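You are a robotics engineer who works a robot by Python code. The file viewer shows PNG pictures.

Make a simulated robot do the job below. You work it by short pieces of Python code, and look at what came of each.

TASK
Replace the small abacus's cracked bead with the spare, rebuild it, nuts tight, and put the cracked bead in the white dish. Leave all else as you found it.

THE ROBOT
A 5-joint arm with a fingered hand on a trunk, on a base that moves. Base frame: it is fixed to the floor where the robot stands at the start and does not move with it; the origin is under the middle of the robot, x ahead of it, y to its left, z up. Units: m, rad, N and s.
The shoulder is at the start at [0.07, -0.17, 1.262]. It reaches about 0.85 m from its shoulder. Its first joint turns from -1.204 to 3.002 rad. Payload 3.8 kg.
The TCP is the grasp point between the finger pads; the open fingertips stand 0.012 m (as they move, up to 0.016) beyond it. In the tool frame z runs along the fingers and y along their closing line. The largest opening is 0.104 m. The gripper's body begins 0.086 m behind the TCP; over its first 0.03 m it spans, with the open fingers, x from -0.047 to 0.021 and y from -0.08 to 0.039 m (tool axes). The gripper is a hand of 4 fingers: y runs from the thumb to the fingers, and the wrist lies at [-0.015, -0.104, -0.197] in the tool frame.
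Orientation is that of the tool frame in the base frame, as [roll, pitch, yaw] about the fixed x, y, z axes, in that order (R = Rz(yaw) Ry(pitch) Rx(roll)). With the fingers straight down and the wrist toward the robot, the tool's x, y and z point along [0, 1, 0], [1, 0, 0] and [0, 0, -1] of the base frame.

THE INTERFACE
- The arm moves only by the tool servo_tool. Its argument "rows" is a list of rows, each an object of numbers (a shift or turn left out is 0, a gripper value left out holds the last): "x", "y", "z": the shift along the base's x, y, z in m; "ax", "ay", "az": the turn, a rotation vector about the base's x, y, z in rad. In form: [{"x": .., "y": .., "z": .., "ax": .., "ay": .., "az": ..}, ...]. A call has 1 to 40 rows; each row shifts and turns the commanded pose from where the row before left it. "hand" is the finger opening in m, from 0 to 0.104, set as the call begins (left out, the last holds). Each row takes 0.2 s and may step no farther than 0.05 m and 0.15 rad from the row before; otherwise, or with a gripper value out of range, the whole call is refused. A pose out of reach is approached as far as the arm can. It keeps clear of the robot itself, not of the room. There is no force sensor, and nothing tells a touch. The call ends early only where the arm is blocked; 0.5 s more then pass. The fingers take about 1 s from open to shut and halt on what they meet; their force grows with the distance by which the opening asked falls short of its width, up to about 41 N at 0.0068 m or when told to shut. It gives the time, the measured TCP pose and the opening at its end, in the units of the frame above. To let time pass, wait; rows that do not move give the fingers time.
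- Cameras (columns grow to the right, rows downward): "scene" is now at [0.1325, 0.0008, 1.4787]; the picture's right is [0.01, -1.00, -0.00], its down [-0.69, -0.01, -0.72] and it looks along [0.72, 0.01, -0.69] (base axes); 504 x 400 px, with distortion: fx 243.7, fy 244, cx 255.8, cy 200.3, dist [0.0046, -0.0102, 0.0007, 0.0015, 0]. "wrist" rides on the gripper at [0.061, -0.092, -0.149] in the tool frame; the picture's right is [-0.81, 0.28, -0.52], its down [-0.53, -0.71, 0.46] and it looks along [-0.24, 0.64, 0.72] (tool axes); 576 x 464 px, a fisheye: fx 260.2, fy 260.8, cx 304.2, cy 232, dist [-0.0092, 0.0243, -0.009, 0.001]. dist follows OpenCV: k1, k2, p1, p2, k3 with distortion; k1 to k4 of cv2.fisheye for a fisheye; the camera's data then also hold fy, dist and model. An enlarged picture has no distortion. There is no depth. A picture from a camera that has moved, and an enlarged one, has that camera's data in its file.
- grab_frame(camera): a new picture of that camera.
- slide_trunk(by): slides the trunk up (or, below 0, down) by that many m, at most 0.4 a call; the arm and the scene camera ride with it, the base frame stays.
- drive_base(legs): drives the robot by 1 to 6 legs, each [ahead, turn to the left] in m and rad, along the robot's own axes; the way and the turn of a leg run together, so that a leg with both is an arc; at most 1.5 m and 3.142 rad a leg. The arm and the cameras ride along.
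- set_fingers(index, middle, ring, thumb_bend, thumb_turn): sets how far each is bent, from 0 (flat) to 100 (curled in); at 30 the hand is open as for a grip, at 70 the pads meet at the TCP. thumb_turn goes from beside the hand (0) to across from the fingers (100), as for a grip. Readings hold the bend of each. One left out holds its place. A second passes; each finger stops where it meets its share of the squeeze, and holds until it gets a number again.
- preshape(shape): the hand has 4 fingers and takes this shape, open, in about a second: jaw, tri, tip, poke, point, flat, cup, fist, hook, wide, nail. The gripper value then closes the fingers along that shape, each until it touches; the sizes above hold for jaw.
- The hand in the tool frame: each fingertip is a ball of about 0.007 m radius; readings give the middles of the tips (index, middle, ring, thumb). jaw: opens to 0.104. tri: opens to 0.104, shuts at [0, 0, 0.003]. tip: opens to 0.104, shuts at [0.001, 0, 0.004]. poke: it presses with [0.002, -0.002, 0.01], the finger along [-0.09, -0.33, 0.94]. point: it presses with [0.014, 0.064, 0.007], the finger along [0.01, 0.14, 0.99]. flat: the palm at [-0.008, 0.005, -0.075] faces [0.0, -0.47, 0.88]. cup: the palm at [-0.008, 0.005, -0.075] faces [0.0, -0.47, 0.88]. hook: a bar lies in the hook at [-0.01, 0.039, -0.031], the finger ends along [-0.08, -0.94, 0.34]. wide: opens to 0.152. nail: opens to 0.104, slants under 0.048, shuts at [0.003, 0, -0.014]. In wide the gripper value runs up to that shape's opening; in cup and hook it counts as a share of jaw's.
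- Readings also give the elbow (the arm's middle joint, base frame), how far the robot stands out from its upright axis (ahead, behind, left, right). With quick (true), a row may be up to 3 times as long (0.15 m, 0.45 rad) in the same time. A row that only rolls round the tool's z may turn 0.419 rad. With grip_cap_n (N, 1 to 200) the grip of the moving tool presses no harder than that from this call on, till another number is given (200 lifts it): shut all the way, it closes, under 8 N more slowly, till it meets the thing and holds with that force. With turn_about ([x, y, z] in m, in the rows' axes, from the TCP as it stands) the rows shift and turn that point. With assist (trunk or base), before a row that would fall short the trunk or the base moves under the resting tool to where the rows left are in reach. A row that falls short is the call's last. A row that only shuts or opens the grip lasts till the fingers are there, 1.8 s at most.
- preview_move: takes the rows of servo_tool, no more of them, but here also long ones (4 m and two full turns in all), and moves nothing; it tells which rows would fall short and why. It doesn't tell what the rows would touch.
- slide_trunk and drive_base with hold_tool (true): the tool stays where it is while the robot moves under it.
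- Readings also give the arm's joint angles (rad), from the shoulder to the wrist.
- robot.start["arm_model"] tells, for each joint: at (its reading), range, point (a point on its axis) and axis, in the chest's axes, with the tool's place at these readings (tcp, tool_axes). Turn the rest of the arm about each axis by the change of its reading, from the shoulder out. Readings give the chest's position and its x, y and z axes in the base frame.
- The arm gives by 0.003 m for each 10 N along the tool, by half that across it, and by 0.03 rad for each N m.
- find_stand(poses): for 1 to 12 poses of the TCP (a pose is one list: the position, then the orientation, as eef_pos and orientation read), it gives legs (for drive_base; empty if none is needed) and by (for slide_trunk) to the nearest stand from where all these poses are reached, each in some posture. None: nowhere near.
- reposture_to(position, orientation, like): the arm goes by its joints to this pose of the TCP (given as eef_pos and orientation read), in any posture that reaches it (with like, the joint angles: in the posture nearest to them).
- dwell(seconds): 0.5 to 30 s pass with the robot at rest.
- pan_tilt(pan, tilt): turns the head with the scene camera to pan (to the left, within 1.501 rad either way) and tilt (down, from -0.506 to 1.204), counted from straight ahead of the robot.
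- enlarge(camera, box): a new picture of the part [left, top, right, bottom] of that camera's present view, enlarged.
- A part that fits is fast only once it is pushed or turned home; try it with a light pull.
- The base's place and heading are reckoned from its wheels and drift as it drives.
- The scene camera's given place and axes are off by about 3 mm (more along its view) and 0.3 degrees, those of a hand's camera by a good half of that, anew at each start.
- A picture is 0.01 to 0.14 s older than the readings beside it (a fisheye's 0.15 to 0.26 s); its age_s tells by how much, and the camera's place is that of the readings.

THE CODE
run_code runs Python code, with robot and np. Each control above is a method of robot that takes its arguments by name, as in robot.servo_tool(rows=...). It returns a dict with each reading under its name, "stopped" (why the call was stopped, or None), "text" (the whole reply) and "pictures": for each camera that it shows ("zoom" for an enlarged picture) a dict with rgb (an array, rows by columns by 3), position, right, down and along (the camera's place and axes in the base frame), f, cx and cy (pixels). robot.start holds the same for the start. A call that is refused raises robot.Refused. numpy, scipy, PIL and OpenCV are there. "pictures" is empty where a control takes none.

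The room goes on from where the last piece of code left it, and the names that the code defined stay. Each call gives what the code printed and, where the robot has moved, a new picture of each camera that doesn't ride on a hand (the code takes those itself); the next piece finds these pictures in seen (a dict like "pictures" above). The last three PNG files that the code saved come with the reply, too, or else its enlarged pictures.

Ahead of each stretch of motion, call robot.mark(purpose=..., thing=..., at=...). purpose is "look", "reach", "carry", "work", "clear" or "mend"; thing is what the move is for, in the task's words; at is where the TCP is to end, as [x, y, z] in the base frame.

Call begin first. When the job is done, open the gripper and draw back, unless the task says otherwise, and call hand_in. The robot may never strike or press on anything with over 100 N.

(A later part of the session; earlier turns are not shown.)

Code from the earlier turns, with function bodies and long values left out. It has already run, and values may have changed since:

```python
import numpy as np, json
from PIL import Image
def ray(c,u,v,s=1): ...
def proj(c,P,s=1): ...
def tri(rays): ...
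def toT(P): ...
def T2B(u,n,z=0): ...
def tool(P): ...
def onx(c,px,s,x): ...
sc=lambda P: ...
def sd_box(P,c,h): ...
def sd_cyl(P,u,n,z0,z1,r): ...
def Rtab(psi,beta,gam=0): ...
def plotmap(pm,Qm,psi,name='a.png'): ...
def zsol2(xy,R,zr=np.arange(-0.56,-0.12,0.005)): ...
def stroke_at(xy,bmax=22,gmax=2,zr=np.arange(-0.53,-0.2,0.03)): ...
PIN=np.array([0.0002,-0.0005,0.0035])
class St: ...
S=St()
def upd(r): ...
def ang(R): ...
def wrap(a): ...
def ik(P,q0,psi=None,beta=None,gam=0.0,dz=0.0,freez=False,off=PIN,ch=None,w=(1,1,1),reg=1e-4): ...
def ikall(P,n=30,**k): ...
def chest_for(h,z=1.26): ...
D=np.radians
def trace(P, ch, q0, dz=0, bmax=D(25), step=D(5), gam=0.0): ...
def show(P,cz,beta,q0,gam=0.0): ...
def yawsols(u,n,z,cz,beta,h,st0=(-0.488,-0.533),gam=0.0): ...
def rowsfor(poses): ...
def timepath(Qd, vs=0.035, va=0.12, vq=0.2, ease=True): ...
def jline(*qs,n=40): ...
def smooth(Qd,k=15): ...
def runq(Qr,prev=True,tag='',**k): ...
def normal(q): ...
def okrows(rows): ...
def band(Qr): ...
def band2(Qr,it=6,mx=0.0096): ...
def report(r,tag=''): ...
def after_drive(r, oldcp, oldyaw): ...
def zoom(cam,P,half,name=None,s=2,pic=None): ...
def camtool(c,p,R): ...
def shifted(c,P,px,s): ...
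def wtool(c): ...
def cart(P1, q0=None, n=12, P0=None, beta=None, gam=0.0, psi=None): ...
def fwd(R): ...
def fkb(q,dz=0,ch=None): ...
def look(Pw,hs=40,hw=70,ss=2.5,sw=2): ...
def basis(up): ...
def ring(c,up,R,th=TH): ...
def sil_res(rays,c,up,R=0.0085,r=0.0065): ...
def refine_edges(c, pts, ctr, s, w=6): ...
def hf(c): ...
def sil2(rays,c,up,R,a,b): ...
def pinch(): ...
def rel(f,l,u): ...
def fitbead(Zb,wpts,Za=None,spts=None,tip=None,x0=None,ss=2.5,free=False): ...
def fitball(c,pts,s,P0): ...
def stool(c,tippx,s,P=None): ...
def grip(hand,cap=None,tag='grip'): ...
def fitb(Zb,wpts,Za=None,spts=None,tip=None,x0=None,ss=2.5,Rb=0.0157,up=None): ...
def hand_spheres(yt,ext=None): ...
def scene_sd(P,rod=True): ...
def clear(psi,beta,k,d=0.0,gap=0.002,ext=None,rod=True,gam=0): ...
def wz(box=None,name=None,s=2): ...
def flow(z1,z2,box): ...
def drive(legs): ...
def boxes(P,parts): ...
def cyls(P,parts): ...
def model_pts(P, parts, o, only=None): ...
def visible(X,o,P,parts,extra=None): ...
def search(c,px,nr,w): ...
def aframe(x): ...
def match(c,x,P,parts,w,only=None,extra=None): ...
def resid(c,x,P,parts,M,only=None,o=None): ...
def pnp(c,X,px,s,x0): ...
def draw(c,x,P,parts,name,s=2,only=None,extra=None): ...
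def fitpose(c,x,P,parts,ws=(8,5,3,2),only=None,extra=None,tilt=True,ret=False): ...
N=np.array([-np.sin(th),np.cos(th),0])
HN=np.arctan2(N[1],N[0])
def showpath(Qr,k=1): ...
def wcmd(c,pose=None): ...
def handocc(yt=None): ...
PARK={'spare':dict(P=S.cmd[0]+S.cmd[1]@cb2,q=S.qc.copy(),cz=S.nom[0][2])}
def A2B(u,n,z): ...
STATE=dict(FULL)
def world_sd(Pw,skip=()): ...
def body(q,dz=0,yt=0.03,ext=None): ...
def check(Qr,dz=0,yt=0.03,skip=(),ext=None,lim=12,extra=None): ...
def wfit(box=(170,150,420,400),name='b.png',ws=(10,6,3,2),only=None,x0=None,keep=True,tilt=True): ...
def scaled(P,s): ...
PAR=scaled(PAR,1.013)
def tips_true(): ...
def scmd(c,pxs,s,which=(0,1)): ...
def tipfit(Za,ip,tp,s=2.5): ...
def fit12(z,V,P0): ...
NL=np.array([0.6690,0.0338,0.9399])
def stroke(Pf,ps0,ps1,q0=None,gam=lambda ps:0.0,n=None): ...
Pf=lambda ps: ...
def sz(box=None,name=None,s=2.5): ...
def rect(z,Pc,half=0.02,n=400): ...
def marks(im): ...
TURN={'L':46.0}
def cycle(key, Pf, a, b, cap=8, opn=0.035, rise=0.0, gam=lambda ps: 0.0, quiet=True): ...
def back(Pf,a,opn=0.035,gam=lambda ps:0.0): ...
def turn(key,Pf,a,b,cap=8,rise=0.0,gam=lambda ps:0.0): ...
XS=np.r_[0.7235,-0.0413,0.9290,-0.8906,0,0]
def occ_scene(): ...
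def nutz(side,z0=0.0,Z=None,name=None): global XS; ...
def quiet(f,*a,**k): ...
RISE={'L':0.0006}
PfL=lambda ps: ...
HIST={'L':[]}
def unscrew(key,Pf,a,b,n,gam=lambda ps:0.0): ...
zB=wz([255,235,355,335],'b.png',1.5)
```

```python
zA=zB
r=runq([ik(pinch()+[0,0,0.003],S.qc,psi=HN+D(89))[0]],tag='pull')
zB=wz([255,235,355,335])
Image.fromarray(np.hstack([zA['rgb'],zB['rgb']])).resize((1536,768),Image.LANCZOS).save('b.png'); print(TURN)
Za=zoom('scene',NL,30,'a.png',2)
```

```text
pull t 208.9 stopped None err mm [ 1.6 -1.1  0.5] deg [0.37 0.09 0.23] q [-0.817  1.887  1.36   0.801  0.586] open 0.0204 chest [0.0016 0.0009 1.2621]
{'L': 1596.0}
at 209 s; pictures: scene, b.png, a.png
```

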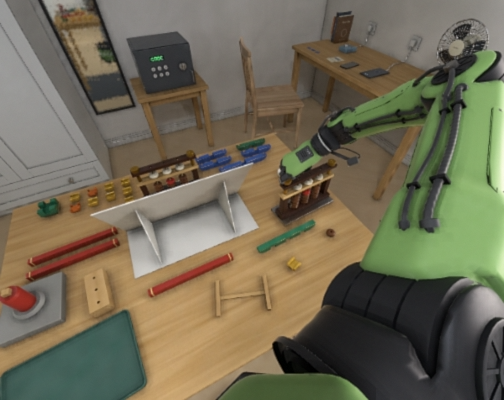

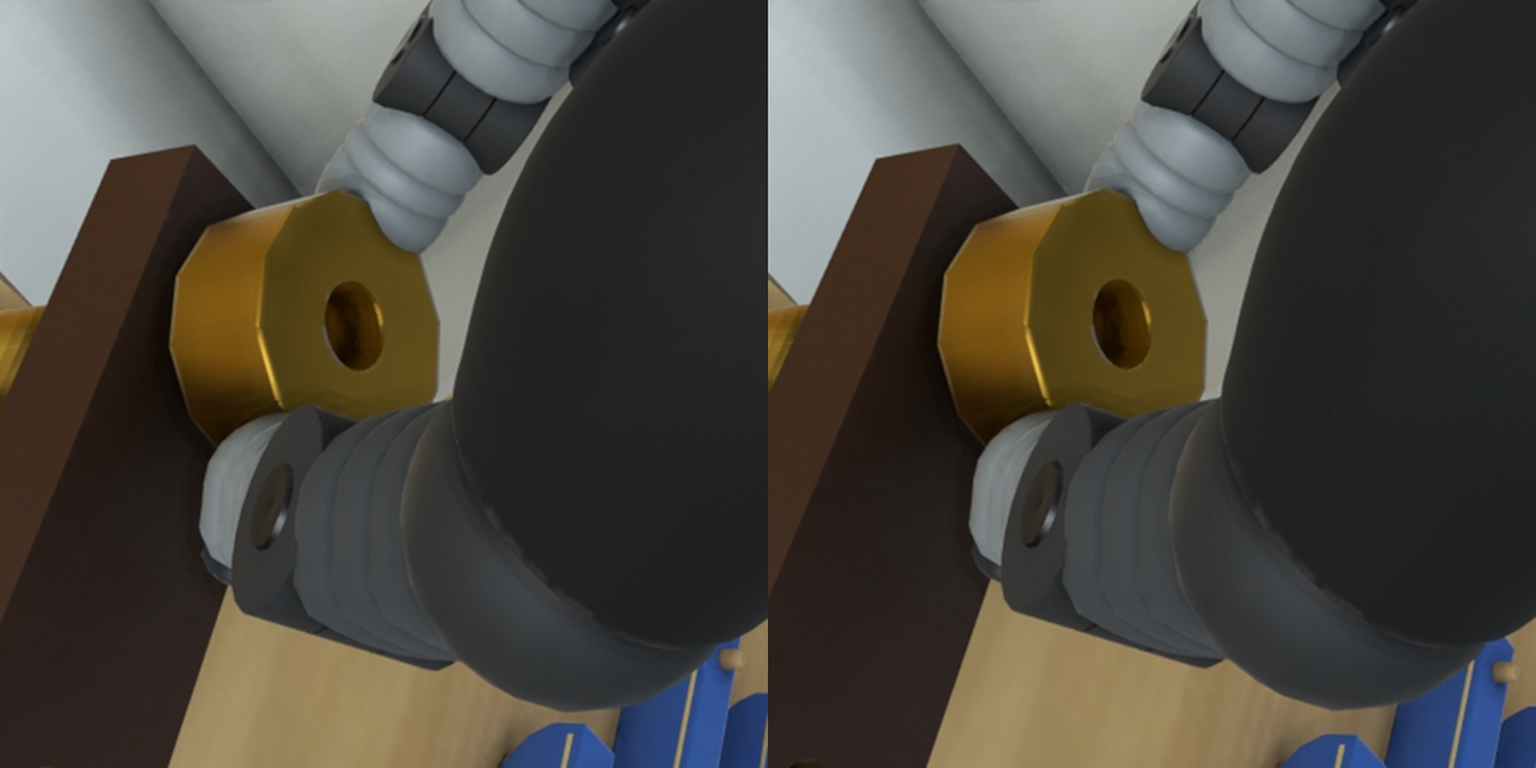

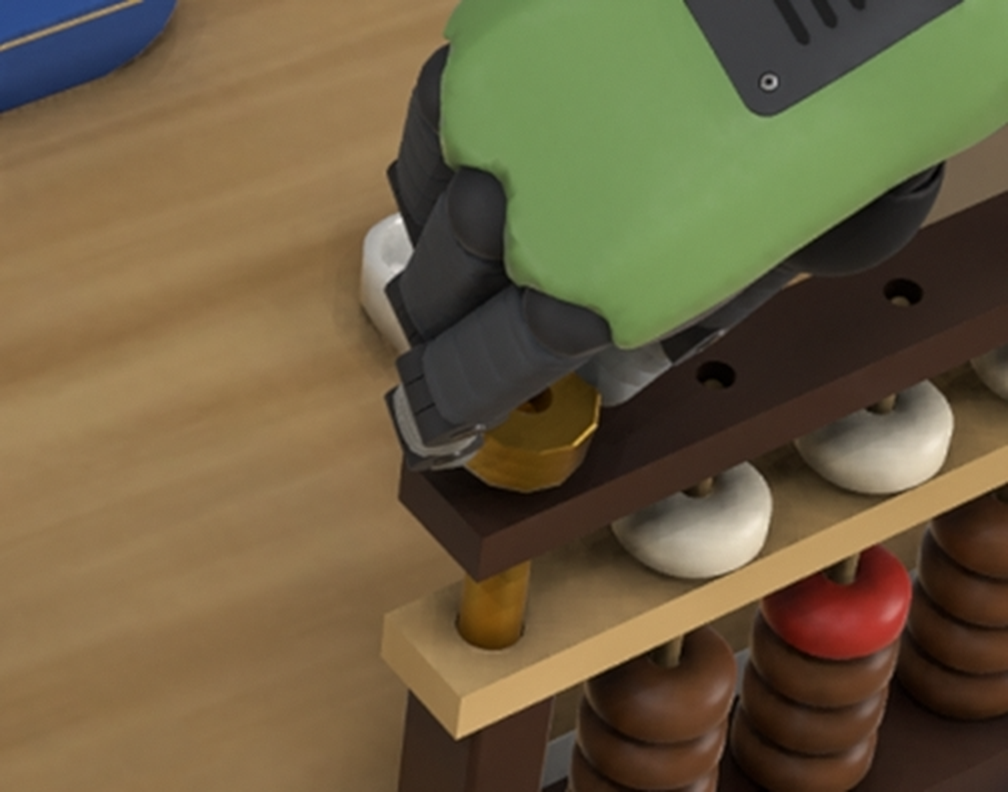

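```python
r=runq([ik(pinch()-[0,0,0.003],S.qc,psi=HN+D(89))[0]],tag='ease')
RISE['L']=0.0049
back(PfL,30); print(np.degrees(ang(S.cmd[1])))
print(nutz('L',0.005,name='a.png'),XS)
zB=wz([255,235,355,335],'b.png',1.5)
```

```text
ease t 209.6 stopped None err mm [2.1 0.7 1.3] deg [-0.07  0.14  0.2 ] q [-0.81   1.873  1.374  0.778  0.567] open 0.0204 chest [0.0014 0.0006 1.2622]
back t 213.0 stopped None err mm [ 1.2 -0.3  0.8] deg [ 0.19  0.1  -0.04] q [-0.848  1.93   1.353  0.597  1.784] open 0.0361 chest [-0.0004 -0.0016  1.2616]
[69.1213 10.8954 -0.    ]
(np.float64(0.004995802145803754), array([ 0.  ,  0.34, -0.17])) [ 0.7246 -0.0423  0.928  -0.8916  0.      0.    ]
at 213 s; pictures: scene, a.png, b.png
```

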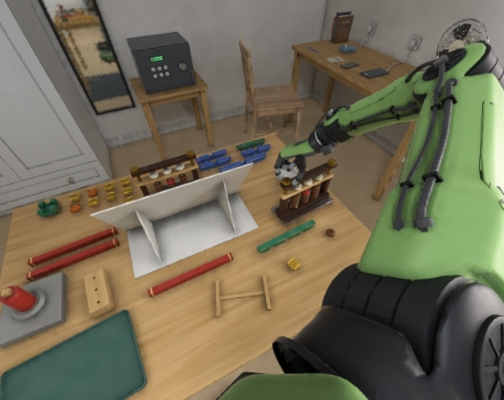

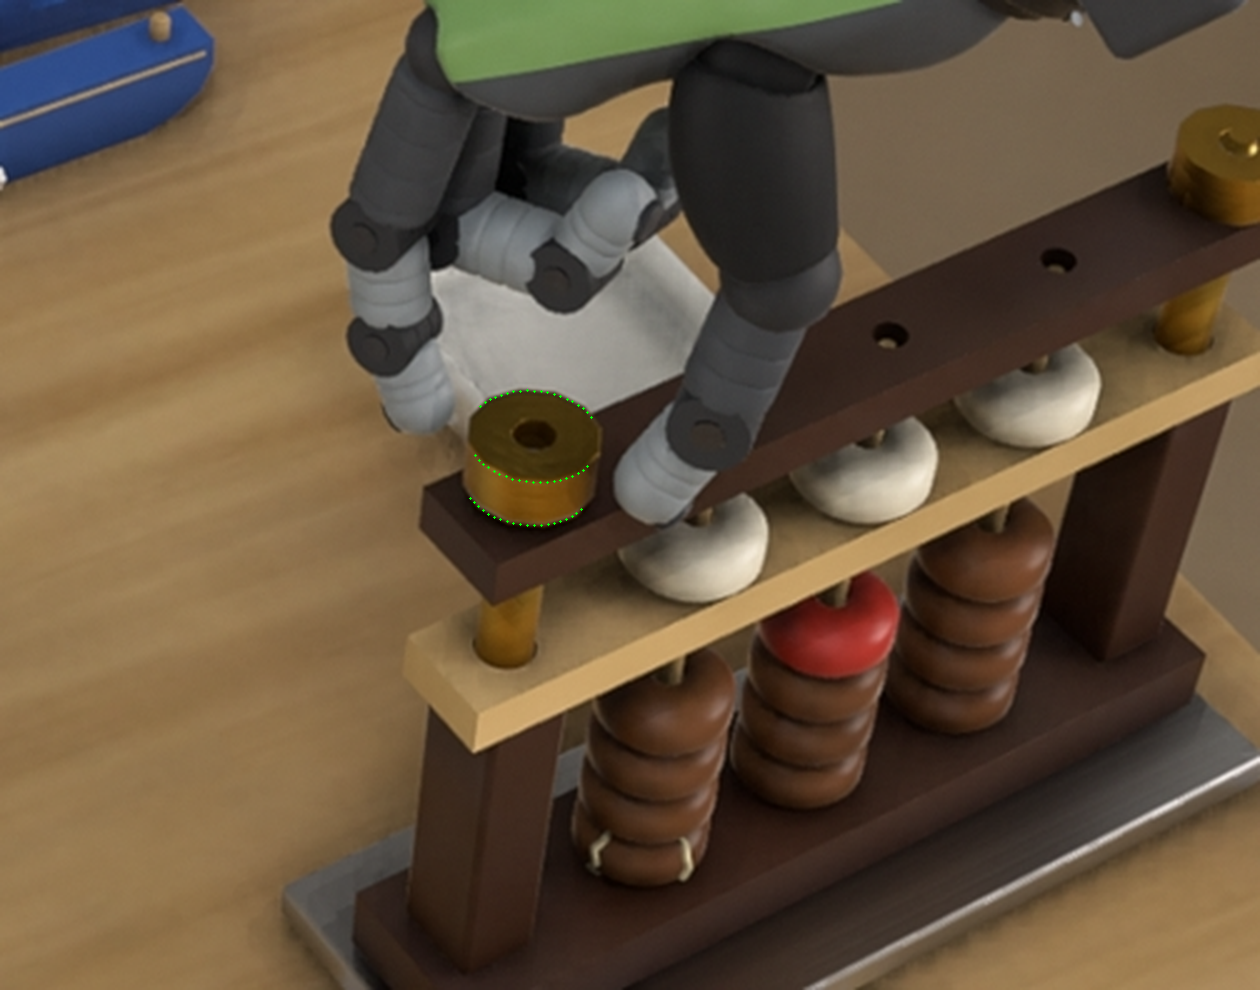

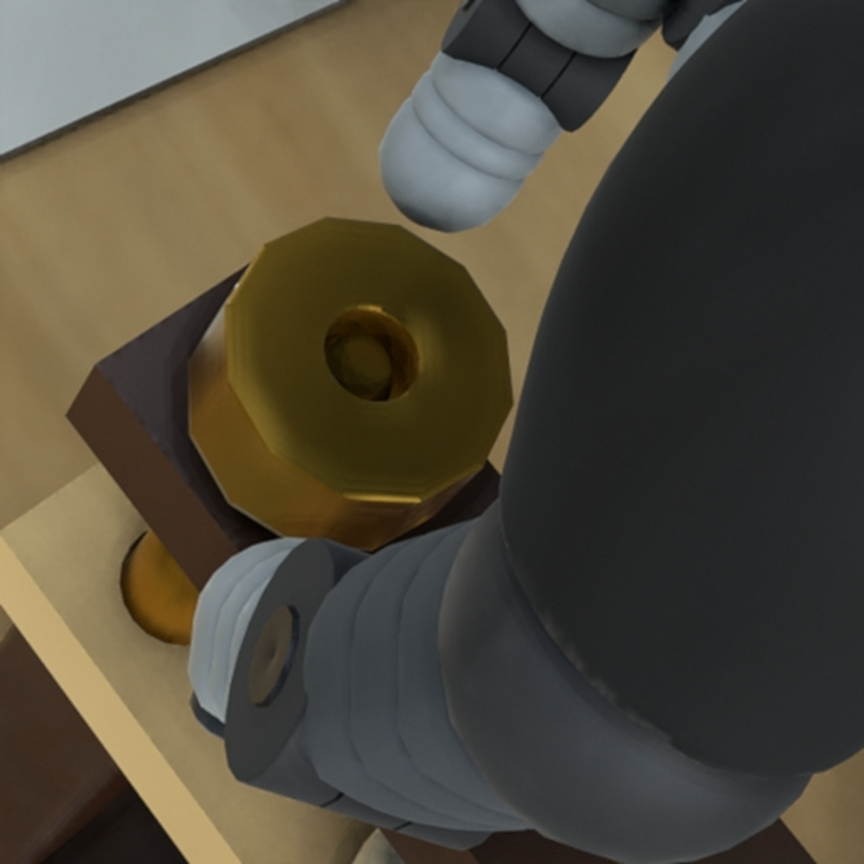

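```python
r=grip(0.0,6)
zA=wz([255,235,355,335]); b0=ang(S.cmd[1])[1]
r=runq(timepath(cart(pinch()+[0,0,0.004],beta=b0,n=3),vs=0.002,ease=False),tag='lift')
zB=wz([255,235,355,335])
Image.fromarray(np.hstack([zA['rgb'],zB['rgb']])).resize((1536,768),Image.LANCZOS).save('b.png')
Za=zoom('scene',NL,30,'a.png',2)
```

```text
grip t 214.5 stopped None err mm [1.4 0.1 0.5] deg [ 0.15 -0.01 -0.04] q [-0.848  1.93   1.353  0.597  1.78 ] open 0.023 chest [-0.0001 -0.0013  1.2616]
[[0.0003, 0.0167, 0.0036], [0.0004, -0.0186, 0.0016]] [62.0, 96.0, 98.0, 60.0, 100.0]
lift t 215.5 stopped None err mm [ 1.  -0.2  0.4] deg [ 0.08 -0.04  0.11] q [-0.848  1.937  1.34   0.627  1.766] open 0.02 chest [-0.0002 -0.0013  1.2616]
at 216 s; pictures: scene, b.png, a.png
```

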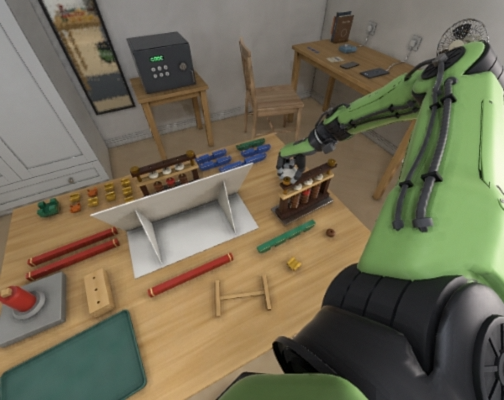

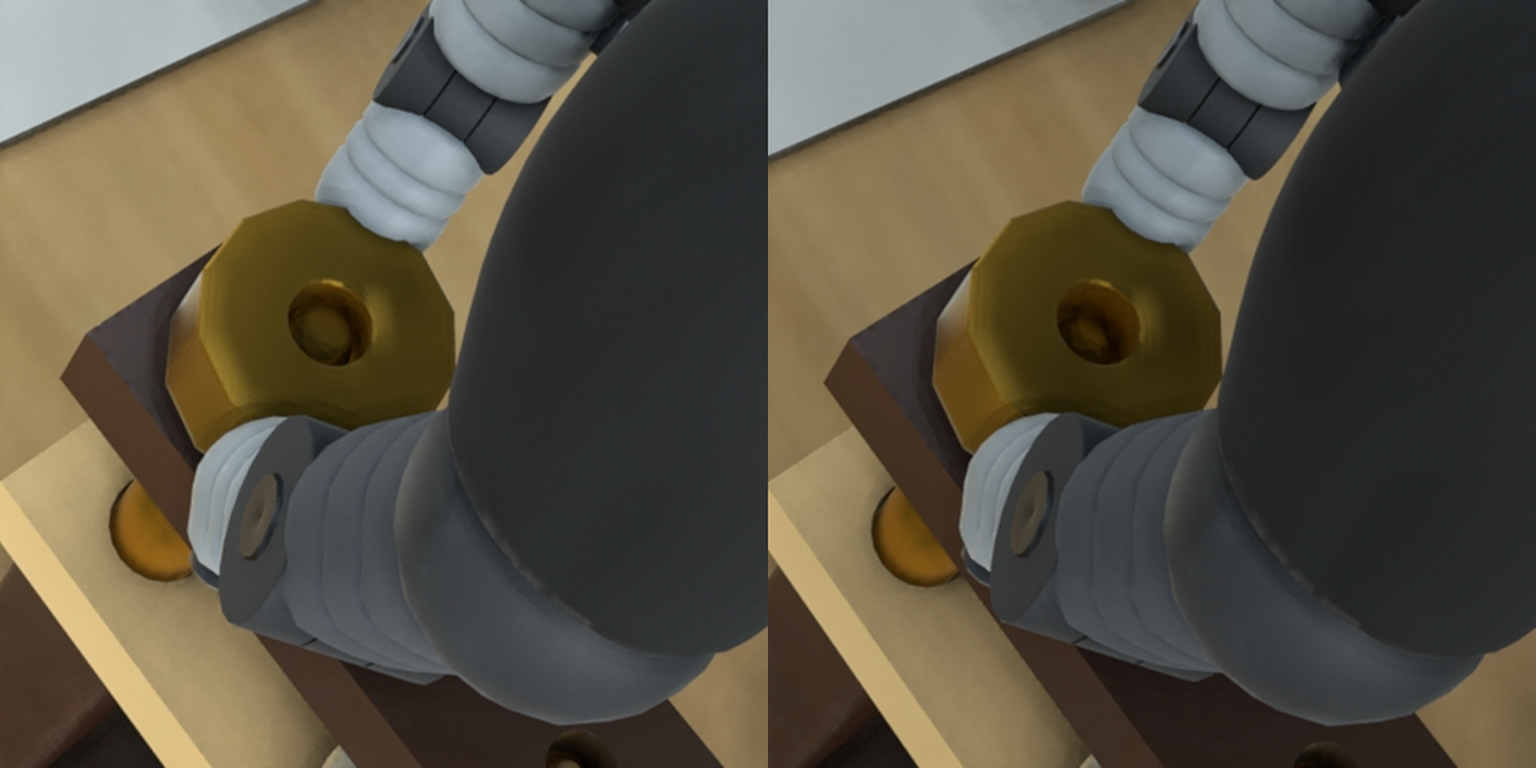

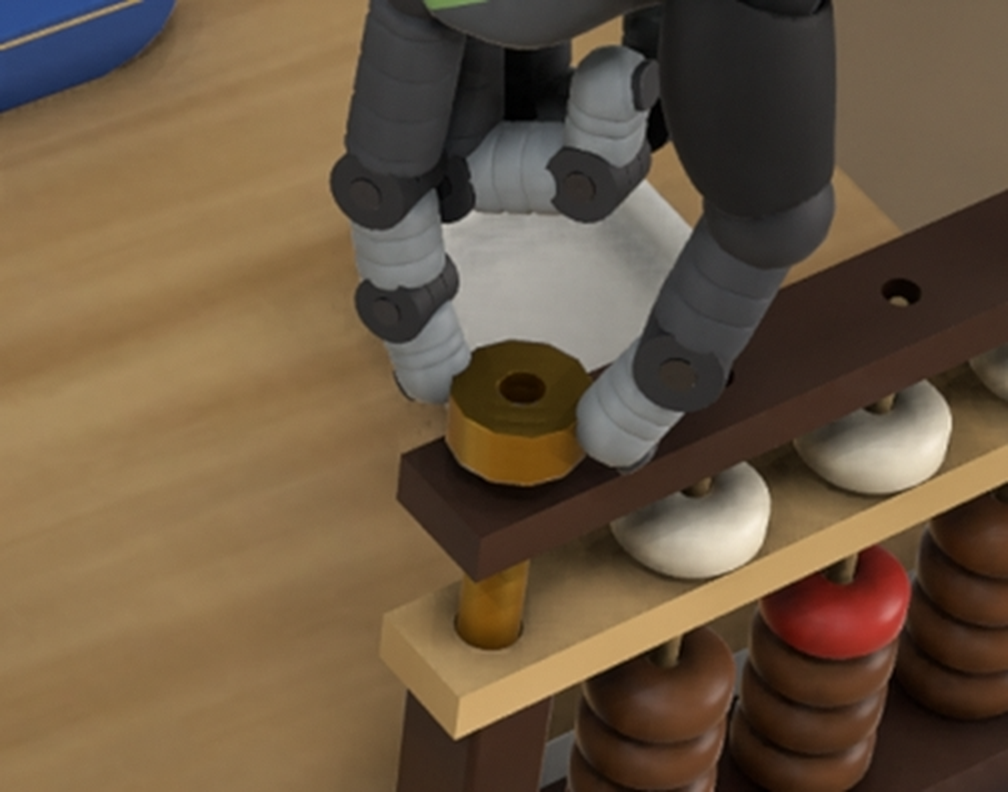

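```python
for z0 in (0.005,0.007,0.009): print(nutz('L',z0,name='a.png'),XS)
```

```text
(np.float64(0.006472214217198193), array([0.84, 0.68, 0.61])) [ 0.7247 -0.0423  0.928  -0.8915  0.      0.    ]
(np.float64(0.007764761092874549), array([0.17, 0.51, 0.  ])) [ 0.7248 -0.0423  0.9279 -0.8916  0.      0.    ]
(np.float64(0.007763186210115058), array([ 0.  ,  0.34, -0.17])) [ 0.7248 -0.0423  0.9279 -0.8915  0.      0.    ]
at 216 s; pictures: a.png
```

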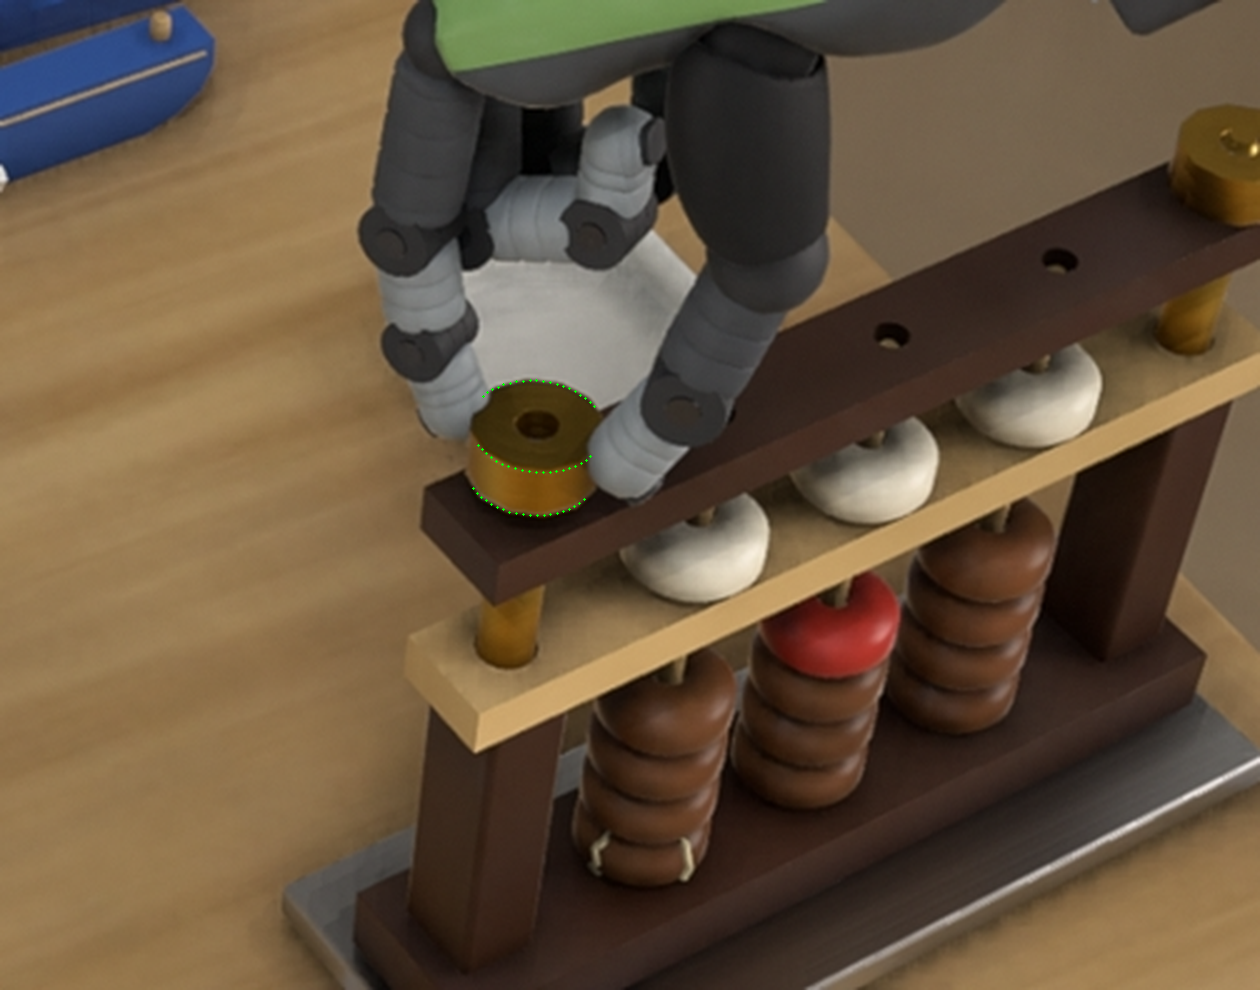

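```python
hM=np.arctan2(S.nom[1][1,0],S.nom[1][0,0])-HN; stM=tuple(toT(S.nom[0])[:2]); print(np.degrees(hM),stM)
US=(-0.26,-0.22,-0.18,-0.14,-0.10,-0.06,-0.02,0.02,0.06,0.09)
for cz,b in ((1.2607,11),(1.2607,0),(1.30,0),(1.34,0)):
    print('cz',cz,'beta',b,US)
    for n in (-0.13,-0.16,-0.19,-0.22,-0.25,-0.28,-0.31):
        print('  n',n,'|'.join(f"{','.join(f'{a}' for a,q in yawsols(u,n,0.769,cz,D(b),hM,stM)):11s}" for u in US))
```

```text
10.23385752460351 (np.float64(-0.4855722275326433), np.float64(-0.5385599890903398))
cz 1.2607 beta 11 (-0.26, -0.22, -0.18, -0.14, -0.1, -0.06, -0.02, 0.02, 0.06, 0.09)
  n -0.13 -28        |-36        |           |-58        |-82        |           |           |           |           |           
  n -0.16 -26        |-30        |-36        |-44        |-42,4,-82  |-48,8      |-52,4      |-54,-2     |-56,-12    |-54,-22    
  n -0.19 -20        |-22        |-8         |18         |24,-108    |-60,22     |-62,18     |10         |0          |-10        
  n -0.22 -14        |-6         |22         |           |-100       |-72        |28         |20         |8          |0          
  n -0.25 -4         |16         |           |           |-102       |-80        |           |           |16         |6          
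  n -0.28 6          |           |           |           |-104       |           |           |           |22         |12         
  n -0.31            |           |           |           |-108       |-94        |           |           |           |16         
cz 1.2607 beta 0 (-0.26, -0.22, -0.18, -0.14, -0.1, -0.06, -0.02, 0.02, 0.06, 0.09)
  n -0.13            |           |-36        |-52        |-102,-90   |           |           |           |           |           
  n -0.16 -14        |-20        |-30        |-48        |-6,16      |-22,24     |-30,22     |-36,14     |-38,4      |-34,-10    
  n -0.19 -10        |-14        |-18        |30         |-34,42     |-38,42     |-42,38     |28         |18         |8          
  n -0.22 -4         |-4         |32         |           |-54        |-48        |           |40         |28         |18         
  n -0.25 4          |18         |           |           |-66        |           |           |           |36         |26         
  n -0.28 14         |           |           |           |-76        |-66        |           |           |           |34         
  n -0.31            |           |           |           |-82        |           |           |           |           |           
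cz 1.3 beta 0 (-0.26, -0.22, -0.18, -0.14, -0.1, -0.06, -0.02, 0.02, 0.06, 0.09)
  n -0.13            |-20        |           |-38        |-56        |           |           |           |           |           
  n -0.16 -10        |-16        |-24        |-32        |-112,-52   |           |           |           |           |           
  n -0.19 -8         |-12        |-16        |-18        |-16,-104   |-32,0      |-32,2      |-32,-4     |-24,-18    |           
  n -0.22 -4         |-6         |-4         |6          |18,-98     |22,-58     |-50,20     |-48,14     |-46,4      |-44,-4     
  n -0.25 2          |4          |12         |24         |32,-96     |34,-68     |30         |-58,24     |-56,14     |6          
  n -0.28 8          |12         |24         |           |-96        |-76        |           |32         |22         |14         
  n -0.31 12         |22         |           |-116       |-98        |-82        |           |           |28         |20         
cz 1.34 beta 0 (-0.26, -0.22, -0.18, -0.14, -0.1, -0.06, -0.02, 0.02, 0.06, 0.09)
  n -0.13 -10        |-16        |-24        |-30        |-132,-42   |-120,-58   |           |           |           |-138       
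  n -0.16 -8         |-14        |-20        |-26        |-34,-126   |-106,-52   |           |           |           |           
  n -0.19 -6         |-10        |-14        |-18        |-24,-120   |-32,-96    |           |           |           |           
  n -0.22 -2         |-6         |-8         |-8         |-8,-114    |-8,-92     |-10,-60    |-44,-16    |           |           
  n -0.25 0          |0          |0          |2,-126     |6,-112     |6,-90      |6,-70      |-60,0      |-54,-8     |-48,-18    
  n -0.28 4          |6          |8          |12,-124    |16,-110    |16,-92     |14,-78     |10         |-64,2      |-60,-6     
  n -0.31 8          |10         |14         |20,-124    |24,-110    |24,-94     |22,-82     |16         |-70,8      |-68,2
at 216 s; pictures: none, as the robot has not moved
```

```python
def polyq(pts,beta=None,q0=None,n=8,gam=0.0,w=None):
    # pinch point through the points; lean held as near as the arm allows
    q=S.qc.copy() if q0 is None else np.array(q0); p_,R_=fkb(q); P0=p_+R_@PIN; b0=ang(R_)[1]; g0=ang(R_)[2]
    pts=[P0]+list(pts); bs=[b0]+(list(beta) if np.ndim(beta) else [b0 if beta is None else beta]*(len(pts)-1)); out=[q]
    for k in range(len(pts)-1):
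        for t in np.linspace(0,1,n+1)[1:]:
            q,_,e=ik(pts[k]+(pts[k+1]-pts[k])*t,q,beta=bs[k]+(bs[k+1]-bs[k])*t,gam=gam,reg=0.25 if w is None else w); out.append(q)
    return np.array(out)
bN=ang(S.cmd[1])[1]
Pn=T2B(-0.06,-0.195,0.7715)
qe,_,e=ik(Pn,np.array([-0.9,1.4,1.4,0.3,1.7]),beta=bN); print(qe,e)
qe1,_,e=ik(Pn+[0,0,0.02]+0.006*N,qe,beta=bN); print(qe1,e)
Qup=cart(pinch()+[0,0,0.017],beta=bN,n=6)
qb,_,e=ik(T2B(-0.085,-0.07,0.972),Qup[-1],beta=bN); print(qb,e)
Qd=np.r_[Qup,jline(Qup[-1],qb,n=12)[1:],jline(qb,qe1,n=40)[1:],jline(qe1,qe,n=10)[1:]]
Qr=timepath(Qup,vs=0.007,ease=False)+timepath(smooth(Qd[len(Qup)-1:-10],8),vs=0.03,va=0.1,vq=0.13)+timepath(Qd[-11:],vs=0.009)
showpath(Qr,2); check(Qr,yt=0.02,skip=('nutL','pin-1'),extra=np.array([[0,0,0.007,0.014]]))
```

```text
[-1.0279  1.4206  1.4749  0.4281  1.2769] 7.452779365868523e-09
[-1.0694  1.536   1.4275  0.5887  1.1951] 2.455321390648635e-09
[-1.0882  2.1384  1.038   1.433   0.9627] 0.05330950332651873
[-0.089  0.003  0.951] [34. 11. -0.] [-0.85  1.95  1.32  0.67  1.75]
[-0.089  0.003  0.963] [38. 11. -0.] [-0.84  1.97  1.29  0.75  1.71]
[-0.088 -0.01   0.961] [46. 10.  1.] [-0.88  2.    1.25  0.85  1.6 ]
[-0.086 -0.026  0.96 ] [58. 10.  2.] [-0.93  2.03  1.2   0.99  1.45]
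[-0.084 -0.041  0.961] [69. 11.  2.] [-0.98  2.06  1.15  1.12  1.3 ]
[-0.083 -0.056  0.964] [79. 12.  0.] [-1.03  2.09  1.1   1.26  1.15]
[-0.076 -0.081  0.949] [86. 12. -3.] [-1.08  2.07  1.08  1.34  0.99]
[-0.064 -0.105  0.906] [76. 11. -2.] [-1.08  1.94  1.17  1.16  1.04]
[-0.057 -0.13   0.867] [65. 10. -2.] [-1.08  1.81  1.25  0.98  1.09]
[-0.055 -0.156  0.831] [54. 10. -1.] [-1.07  1.69  1.33  0.8   1.14]
[-0.059 -0.183  0.798] [43. 11. -0.] [-1.07  1.56  1.41  0.63  1.18]
[-0.06  -0.19   0.788] [38. 11.  0.] [-1.06  1.52  1.44  0.56  1.21]
[-0.06  -0.194  0.774] [29. 11.  0.] [-1.03  1.44  1.47  0.45  1.26]
[-0.06  -0.195  0.771] [27. 11.  0.] [-1.03  1.42  1.47  0.43  1.28]
clearance {'top': (6.1, 0), 'table': (-7.0, 25)} of 26
at 216 s; pictures: none, as the robot has not moved
```

```python
def via(P,qa,qb,t=0.5):
    q0=qa+(qb-qa)*t; return ik(P,q0,gam=None,reg=0.3)[0]
qb=via(T2B(-0.08,-0.075,0.95),Qup[-1],qe1,0.3)
Qr=timepath(Qup,vs=0.007,ease=False)+timepath(smooth(jline(Qup[-1],qb,qe1,n=30),14),vs=0.03,va=0.1,vq=0.13)+timepath(jline(qe1,qe),vs=0.009)
showpath(Qr,2); check(Qr[3:],yt=0.02,skip=('nutL','table'),extra=np.array([[0,0,0.007,0.014]]))
robot.mark(purpose='carry',thing='left nut',at=[float(x) for x in Pn])
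r=runq(Qr,tag='carry')
del STATE['nutL']
zA=wz([255,235,355,335])
robot.mark(purpose='clear',thing='left nut',at=[float(x) for x in Pn+[0,0,0.03]])
r=grip(0.038)
zB=wz([255,235,355,335])
Image.fromarray(np.hstack([zA['rgb'],zB['rgb']])).resize((1536,768),Image.LANCZOS).save('b.png')
```

```text
[-0.089  0.003  0.951] [34. 11. -0.] [-0.85  1.95  1.32  0.67  1.75]
[-0.089  0.003  0.963] [38. 11. -0.] [-0.84  1.97  1.29  0.75  1.71]
[-0.084 -0.037  0.954] [41. 18. -2.] [-0.85  1.88  1.24  0.93  1.66]
[-0.078 -0.082  0.928] [42. 22. -5.] [-0.88  1.77  1.23  1.01  1.56]
[-0.072 -0.11   0.882] [42. 19. -5.] [-0.94  1.7   1.29  0.89  1.45]
[-0.067 -0.142  0.838] [41. 16. -3.] [-1.    1.62  1.35  0.76  1.34]
[-0.061 -0.18   0.8  ] [40. 12. -1.] [-1.06  1.55  1.41  0.62  1.22]
[-0.06  -0.19   0.788] [38. 11.  0.] [-1.06  1.52  1.44  0.56  1.21]
[-0.06  -0.194  0.774] [29. 11.  0.] [-1.03  1.44  1.47  0.45  1.26]
[-0.06  -0.195  0.771] [27. 11.  0.] [-1.03  1.42  1.47  0.43  1.28]
clearance {'pin-1': (3.6, 0)} of 15
carry t 219.7 stopped None err mm [ 2.4 -0.7  0.3] deg [ 0.15 -0.01 -0.13] q [-1.026  1.417  1.473  0.429  1.276] open 0.0238 chest [-0.0003 -0.0016  1.2616]
grip t 221.0 stopped None err mm [ 2.3 -0.7  0.5] deg [ 0.15 -0.01 -0.01] q [-1.026  1.419  1.473  0.429  1.276] open 0.0367 chest [-0.0005 -0.0017  1.2616]
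[[-0.0004, 0.026, 0.0039], [0.0, -0.0269, 0.0028]] [55.0, 94.0, 95.0, 55.0, 100.0]
at 221 s; pictures: scene, b.png
```

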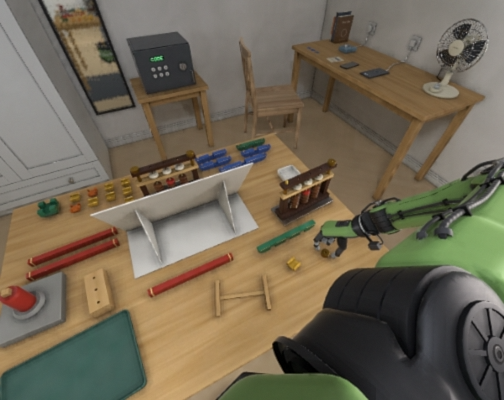

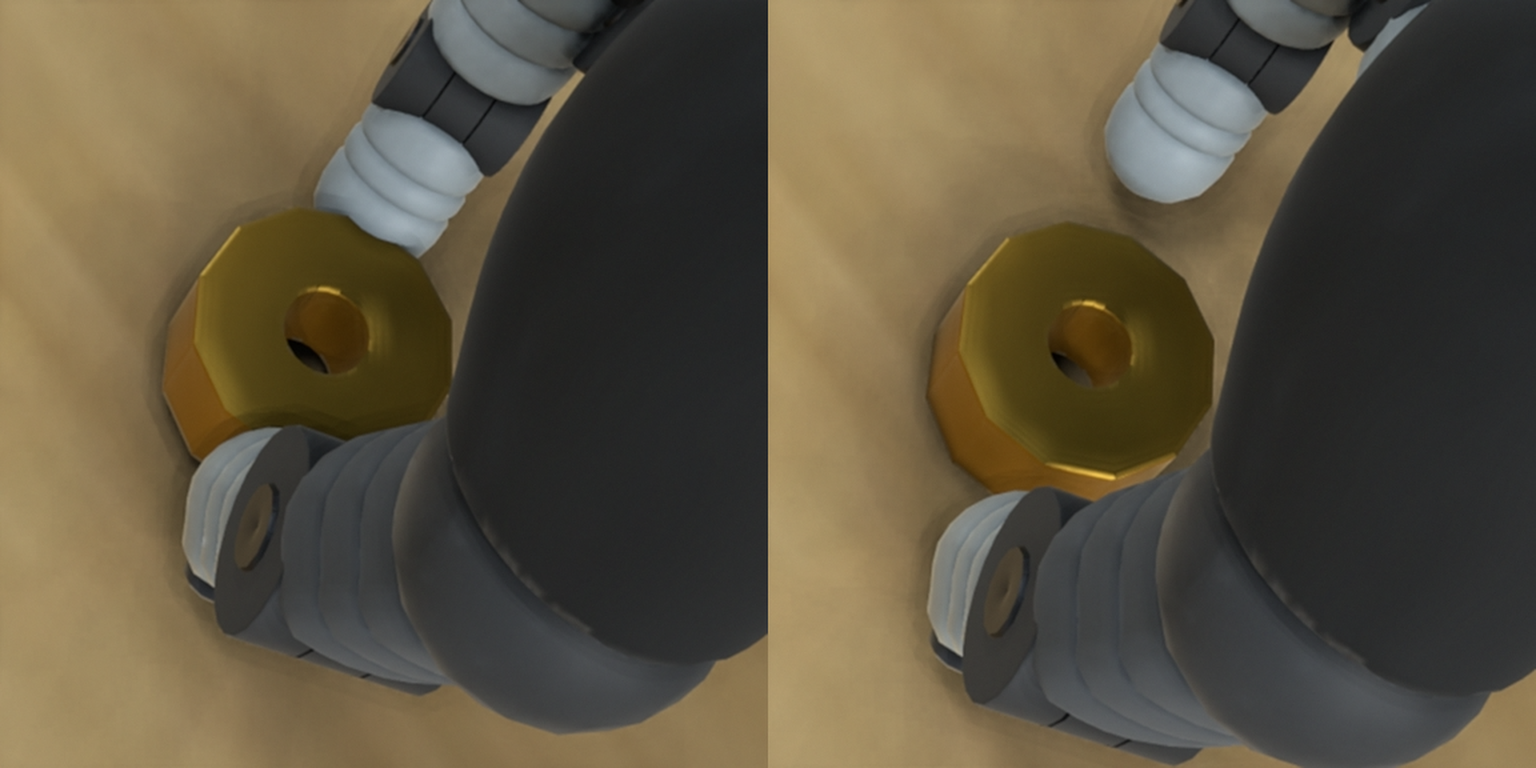

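```python
PARK['nutL']=dict(P=pinch()-[0,0,0.005],q=S.qc.copy(),q1=qe1.copy(),cz=S.nom[0][2])
NR=NL+2*PAR['us']*np.array([np.cos(-0.886),np.sin(-0.886),0])
qs0,_,e=ik(NR+[0,0,0.014],np.array([-0.8,1.7,1.0,0.5,2.4]),psi=HN+D(-18)); print(qs0,e,np.degrees(ang(fkb(qs0)[1])))
qb=via(T2B(0.05,-0.07,0.95),qe1,qs0,0.7); qc_=via(NR+[0,0,0.03]-0.015*N,qb,qs0,0.7)
Qr=timepath(smooth(jline(S.qc,qe1,qb,qc_,qs0,n=30),14),vs=0.03,va=0.11,vq=0.14); showpath(Qr,3); check(Qr[1:],yt=0.027)
robot.mark(purpose='reach',thing='right nut',at=[float(x) for x in NR])
r=runq(Qr,tag='to nut R')
zn=wz([255,235,365,345],'b.png'); Za=zoom('scene',NR,30,'a.png',2.5); print(S.tips)
```

```text
[-0.8731  1.7583  0.9419  0.5665  2.3378] 1.4346667082198734e-09 [21.1213 18.5053 -0.    ]
[-0.06  -0.193  0.777] [31. 11.  0.] [-1.04  1.45  1.46  0.47  1.26]
[-0.029 -0.155  0.82 ] [32. 15.  1.] [-1.02  1.57  1.29  0.7   1.41]
[ 0.013 -0.109  0.877] [19. 21.  2.] [-0.94  1.63  1.08  0.87  1.72]
[ 0.051 -0.068  0.942] [ 6. 25.  3.] [-0.87  1.68  0.9   0.98  2.02]
[ 0.095 -0.014  0.967] [-11.  21.   0.] [-0.84  1.73  0.87  0.76  2.24]
[0.098 0.003 0.954] [-18.  19.  -0.] [-0.87  1.76  0.94  0.57  2.34]
clearance {'p_nutL': (5.7, 0)} of 14
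to nut R t 224.5 stopped None err mm [1.4 0.5 1. ] deg [-0.03  0.08  0.18] q [-0.874  1.759  0.935  0.572  2.337] open 0.0374 chest [-0.0004 -0.0017  1.2611]
[[-0.0004  0.026   0.0039]
 [-0.0097 -0.0038 -0.0469]
 [-0.0248 -0.0068 -0.055 ]
 [ 0.     -0.0269  0.0028]]
at 224 s; pictures: scene, b.png, a.png
```

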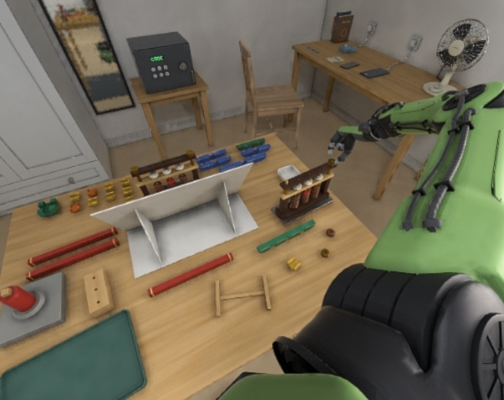

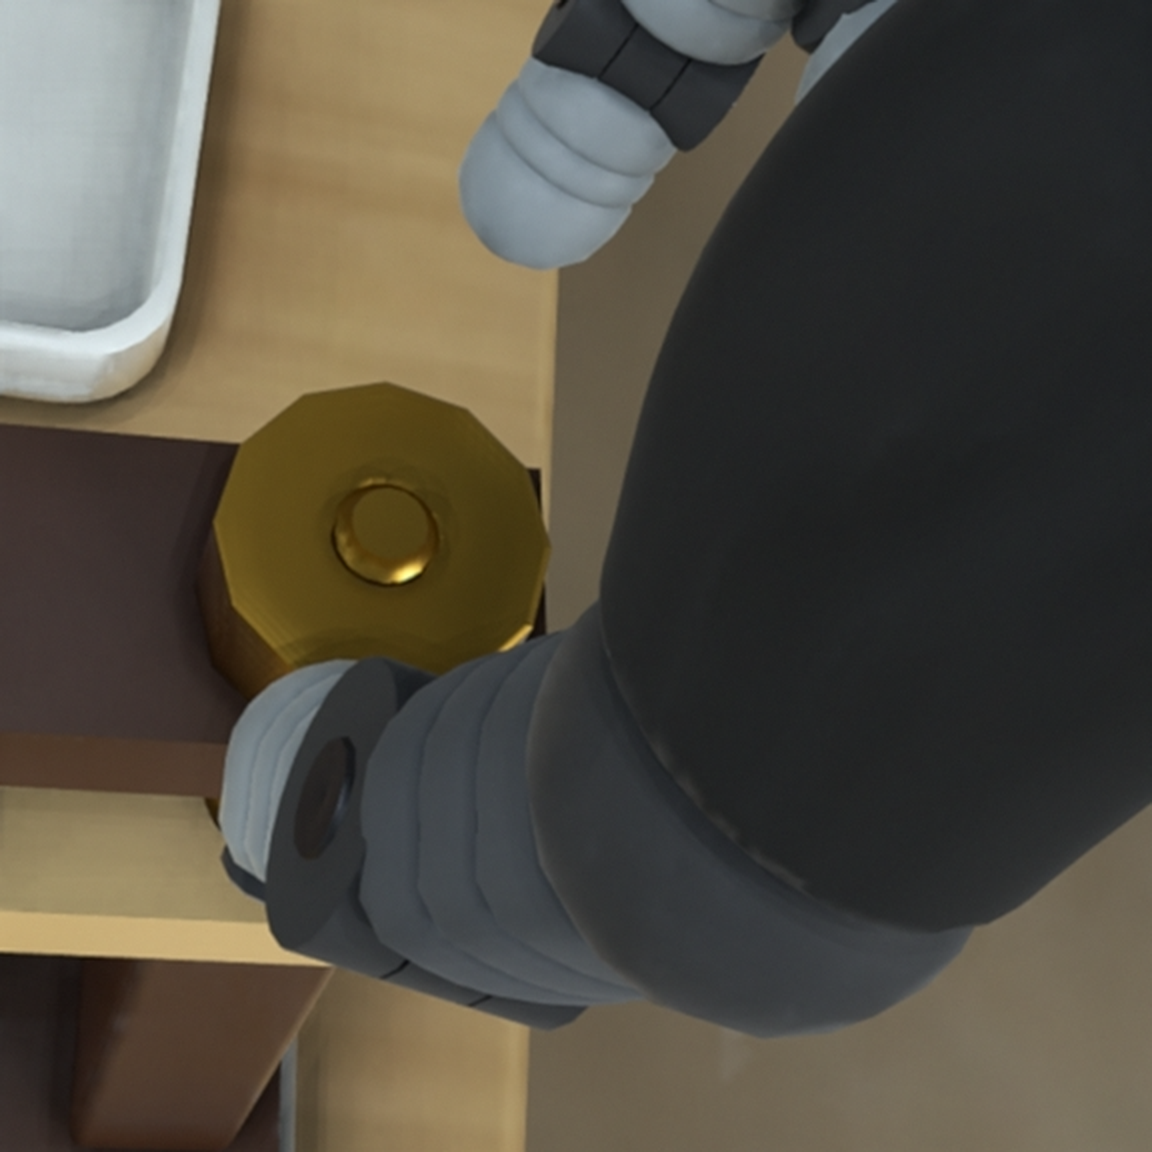

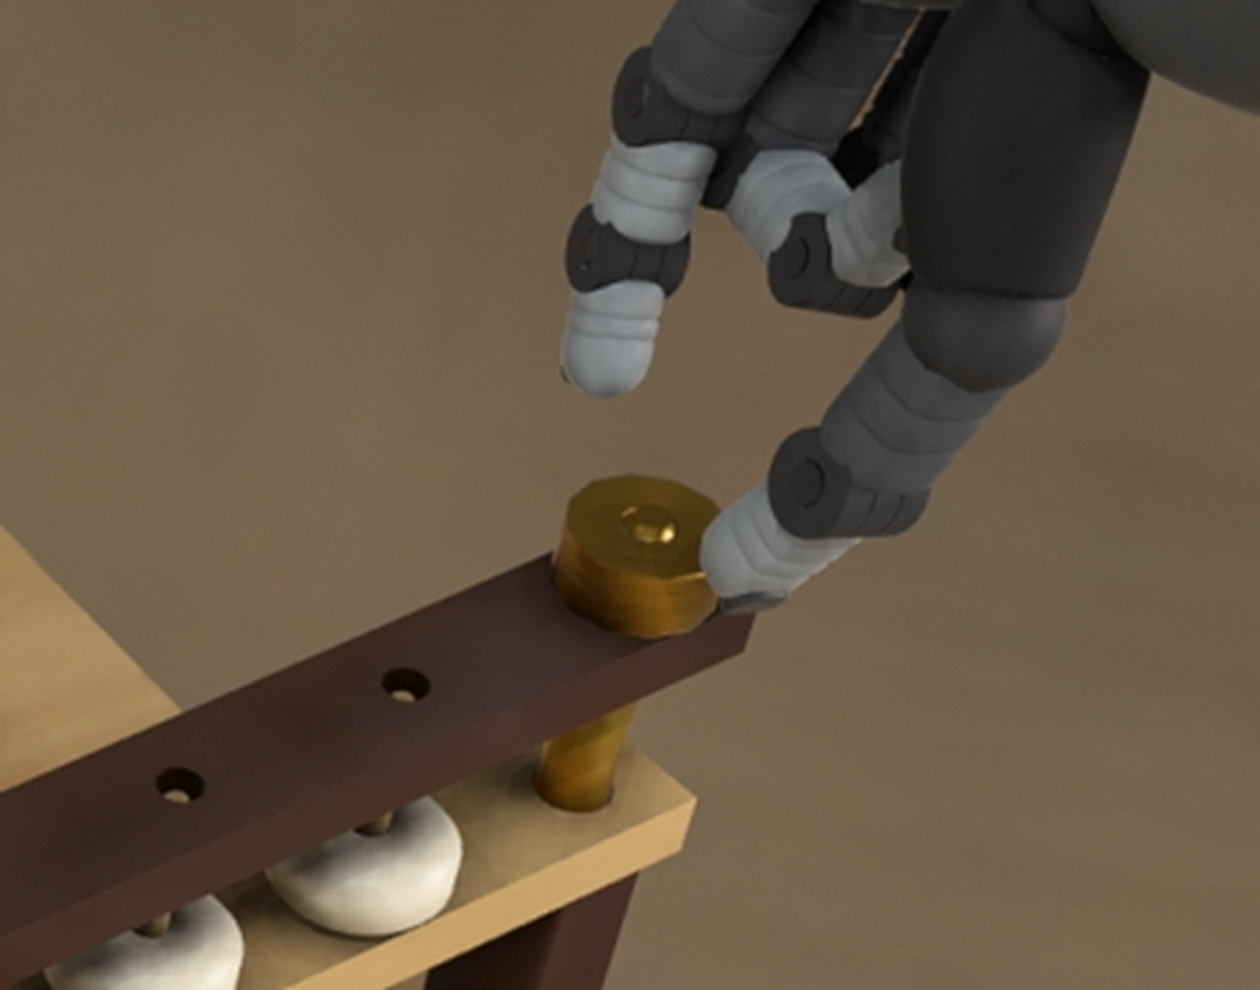

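```python
tp=tipfit(Za,[(607,353),(563,345),(565,370),(580,390),(605,397),(630,391),(647,372),(653,348)],[(750,553),(720,515),(704,535),(700,558),(707,582),(718,595)]); print(tp)
Zc=scmd(Za,tp,2.5)
P_,e=tri([ray(wcmd(zn),384,535,2),ray(Zc,647,526,2.5)]); print(P_,e,NR,hf(S.cmd[1].T@(P_-S.cmd[0])))
NR=P_.copy()
r=runq(timepath(cart(NR-[0,0,0.0026],psi=HN+D(-24),n=5),vs=0.01),tag='down')
print(np.degrees(ang(S.cmd[1])))
zn=wz([255,235,355,335],'b.png'); Za=zoom('scene',NR,30,'a.png',2.5); print(S.tips)
print(proj(wcmd(zn),NR,2))
```

```text
[[606.3695 351.6506]
 [752.9314 551.9161]]
tip resid px [[1.5, -1.2], [-1.5, 1.2]] shift 6.8 2.6
[ 0.7857 -0.1092  0.9397] [3.599862344841133e-05, 3.599862344844171e-05] [ 0.7875 -0.1114  0.9399] [  2.6392  -0.9733 -14.2197]
down t 225.4 stopped None err mm [ 2.  -1.3  0.4] deg [ 0.05  0.04 -0.03] q [-0.873  1.733  1.004  0.454  2.41 ] open 0.0374 chest [0.001  0.0001 1.2601]
[15.1213 20.1634  0.    ]
[[-0.0004  0.026   0.0039]
 [-0.0097 -0.0038 -0.0469]
 [-0.0248 -0.0068 -0.055 ]
 [ 0.     -0.0269  0.0028]]
[[511.7774 491.9229]]
at 225 s; pictures: scene, b.png, a.png
```

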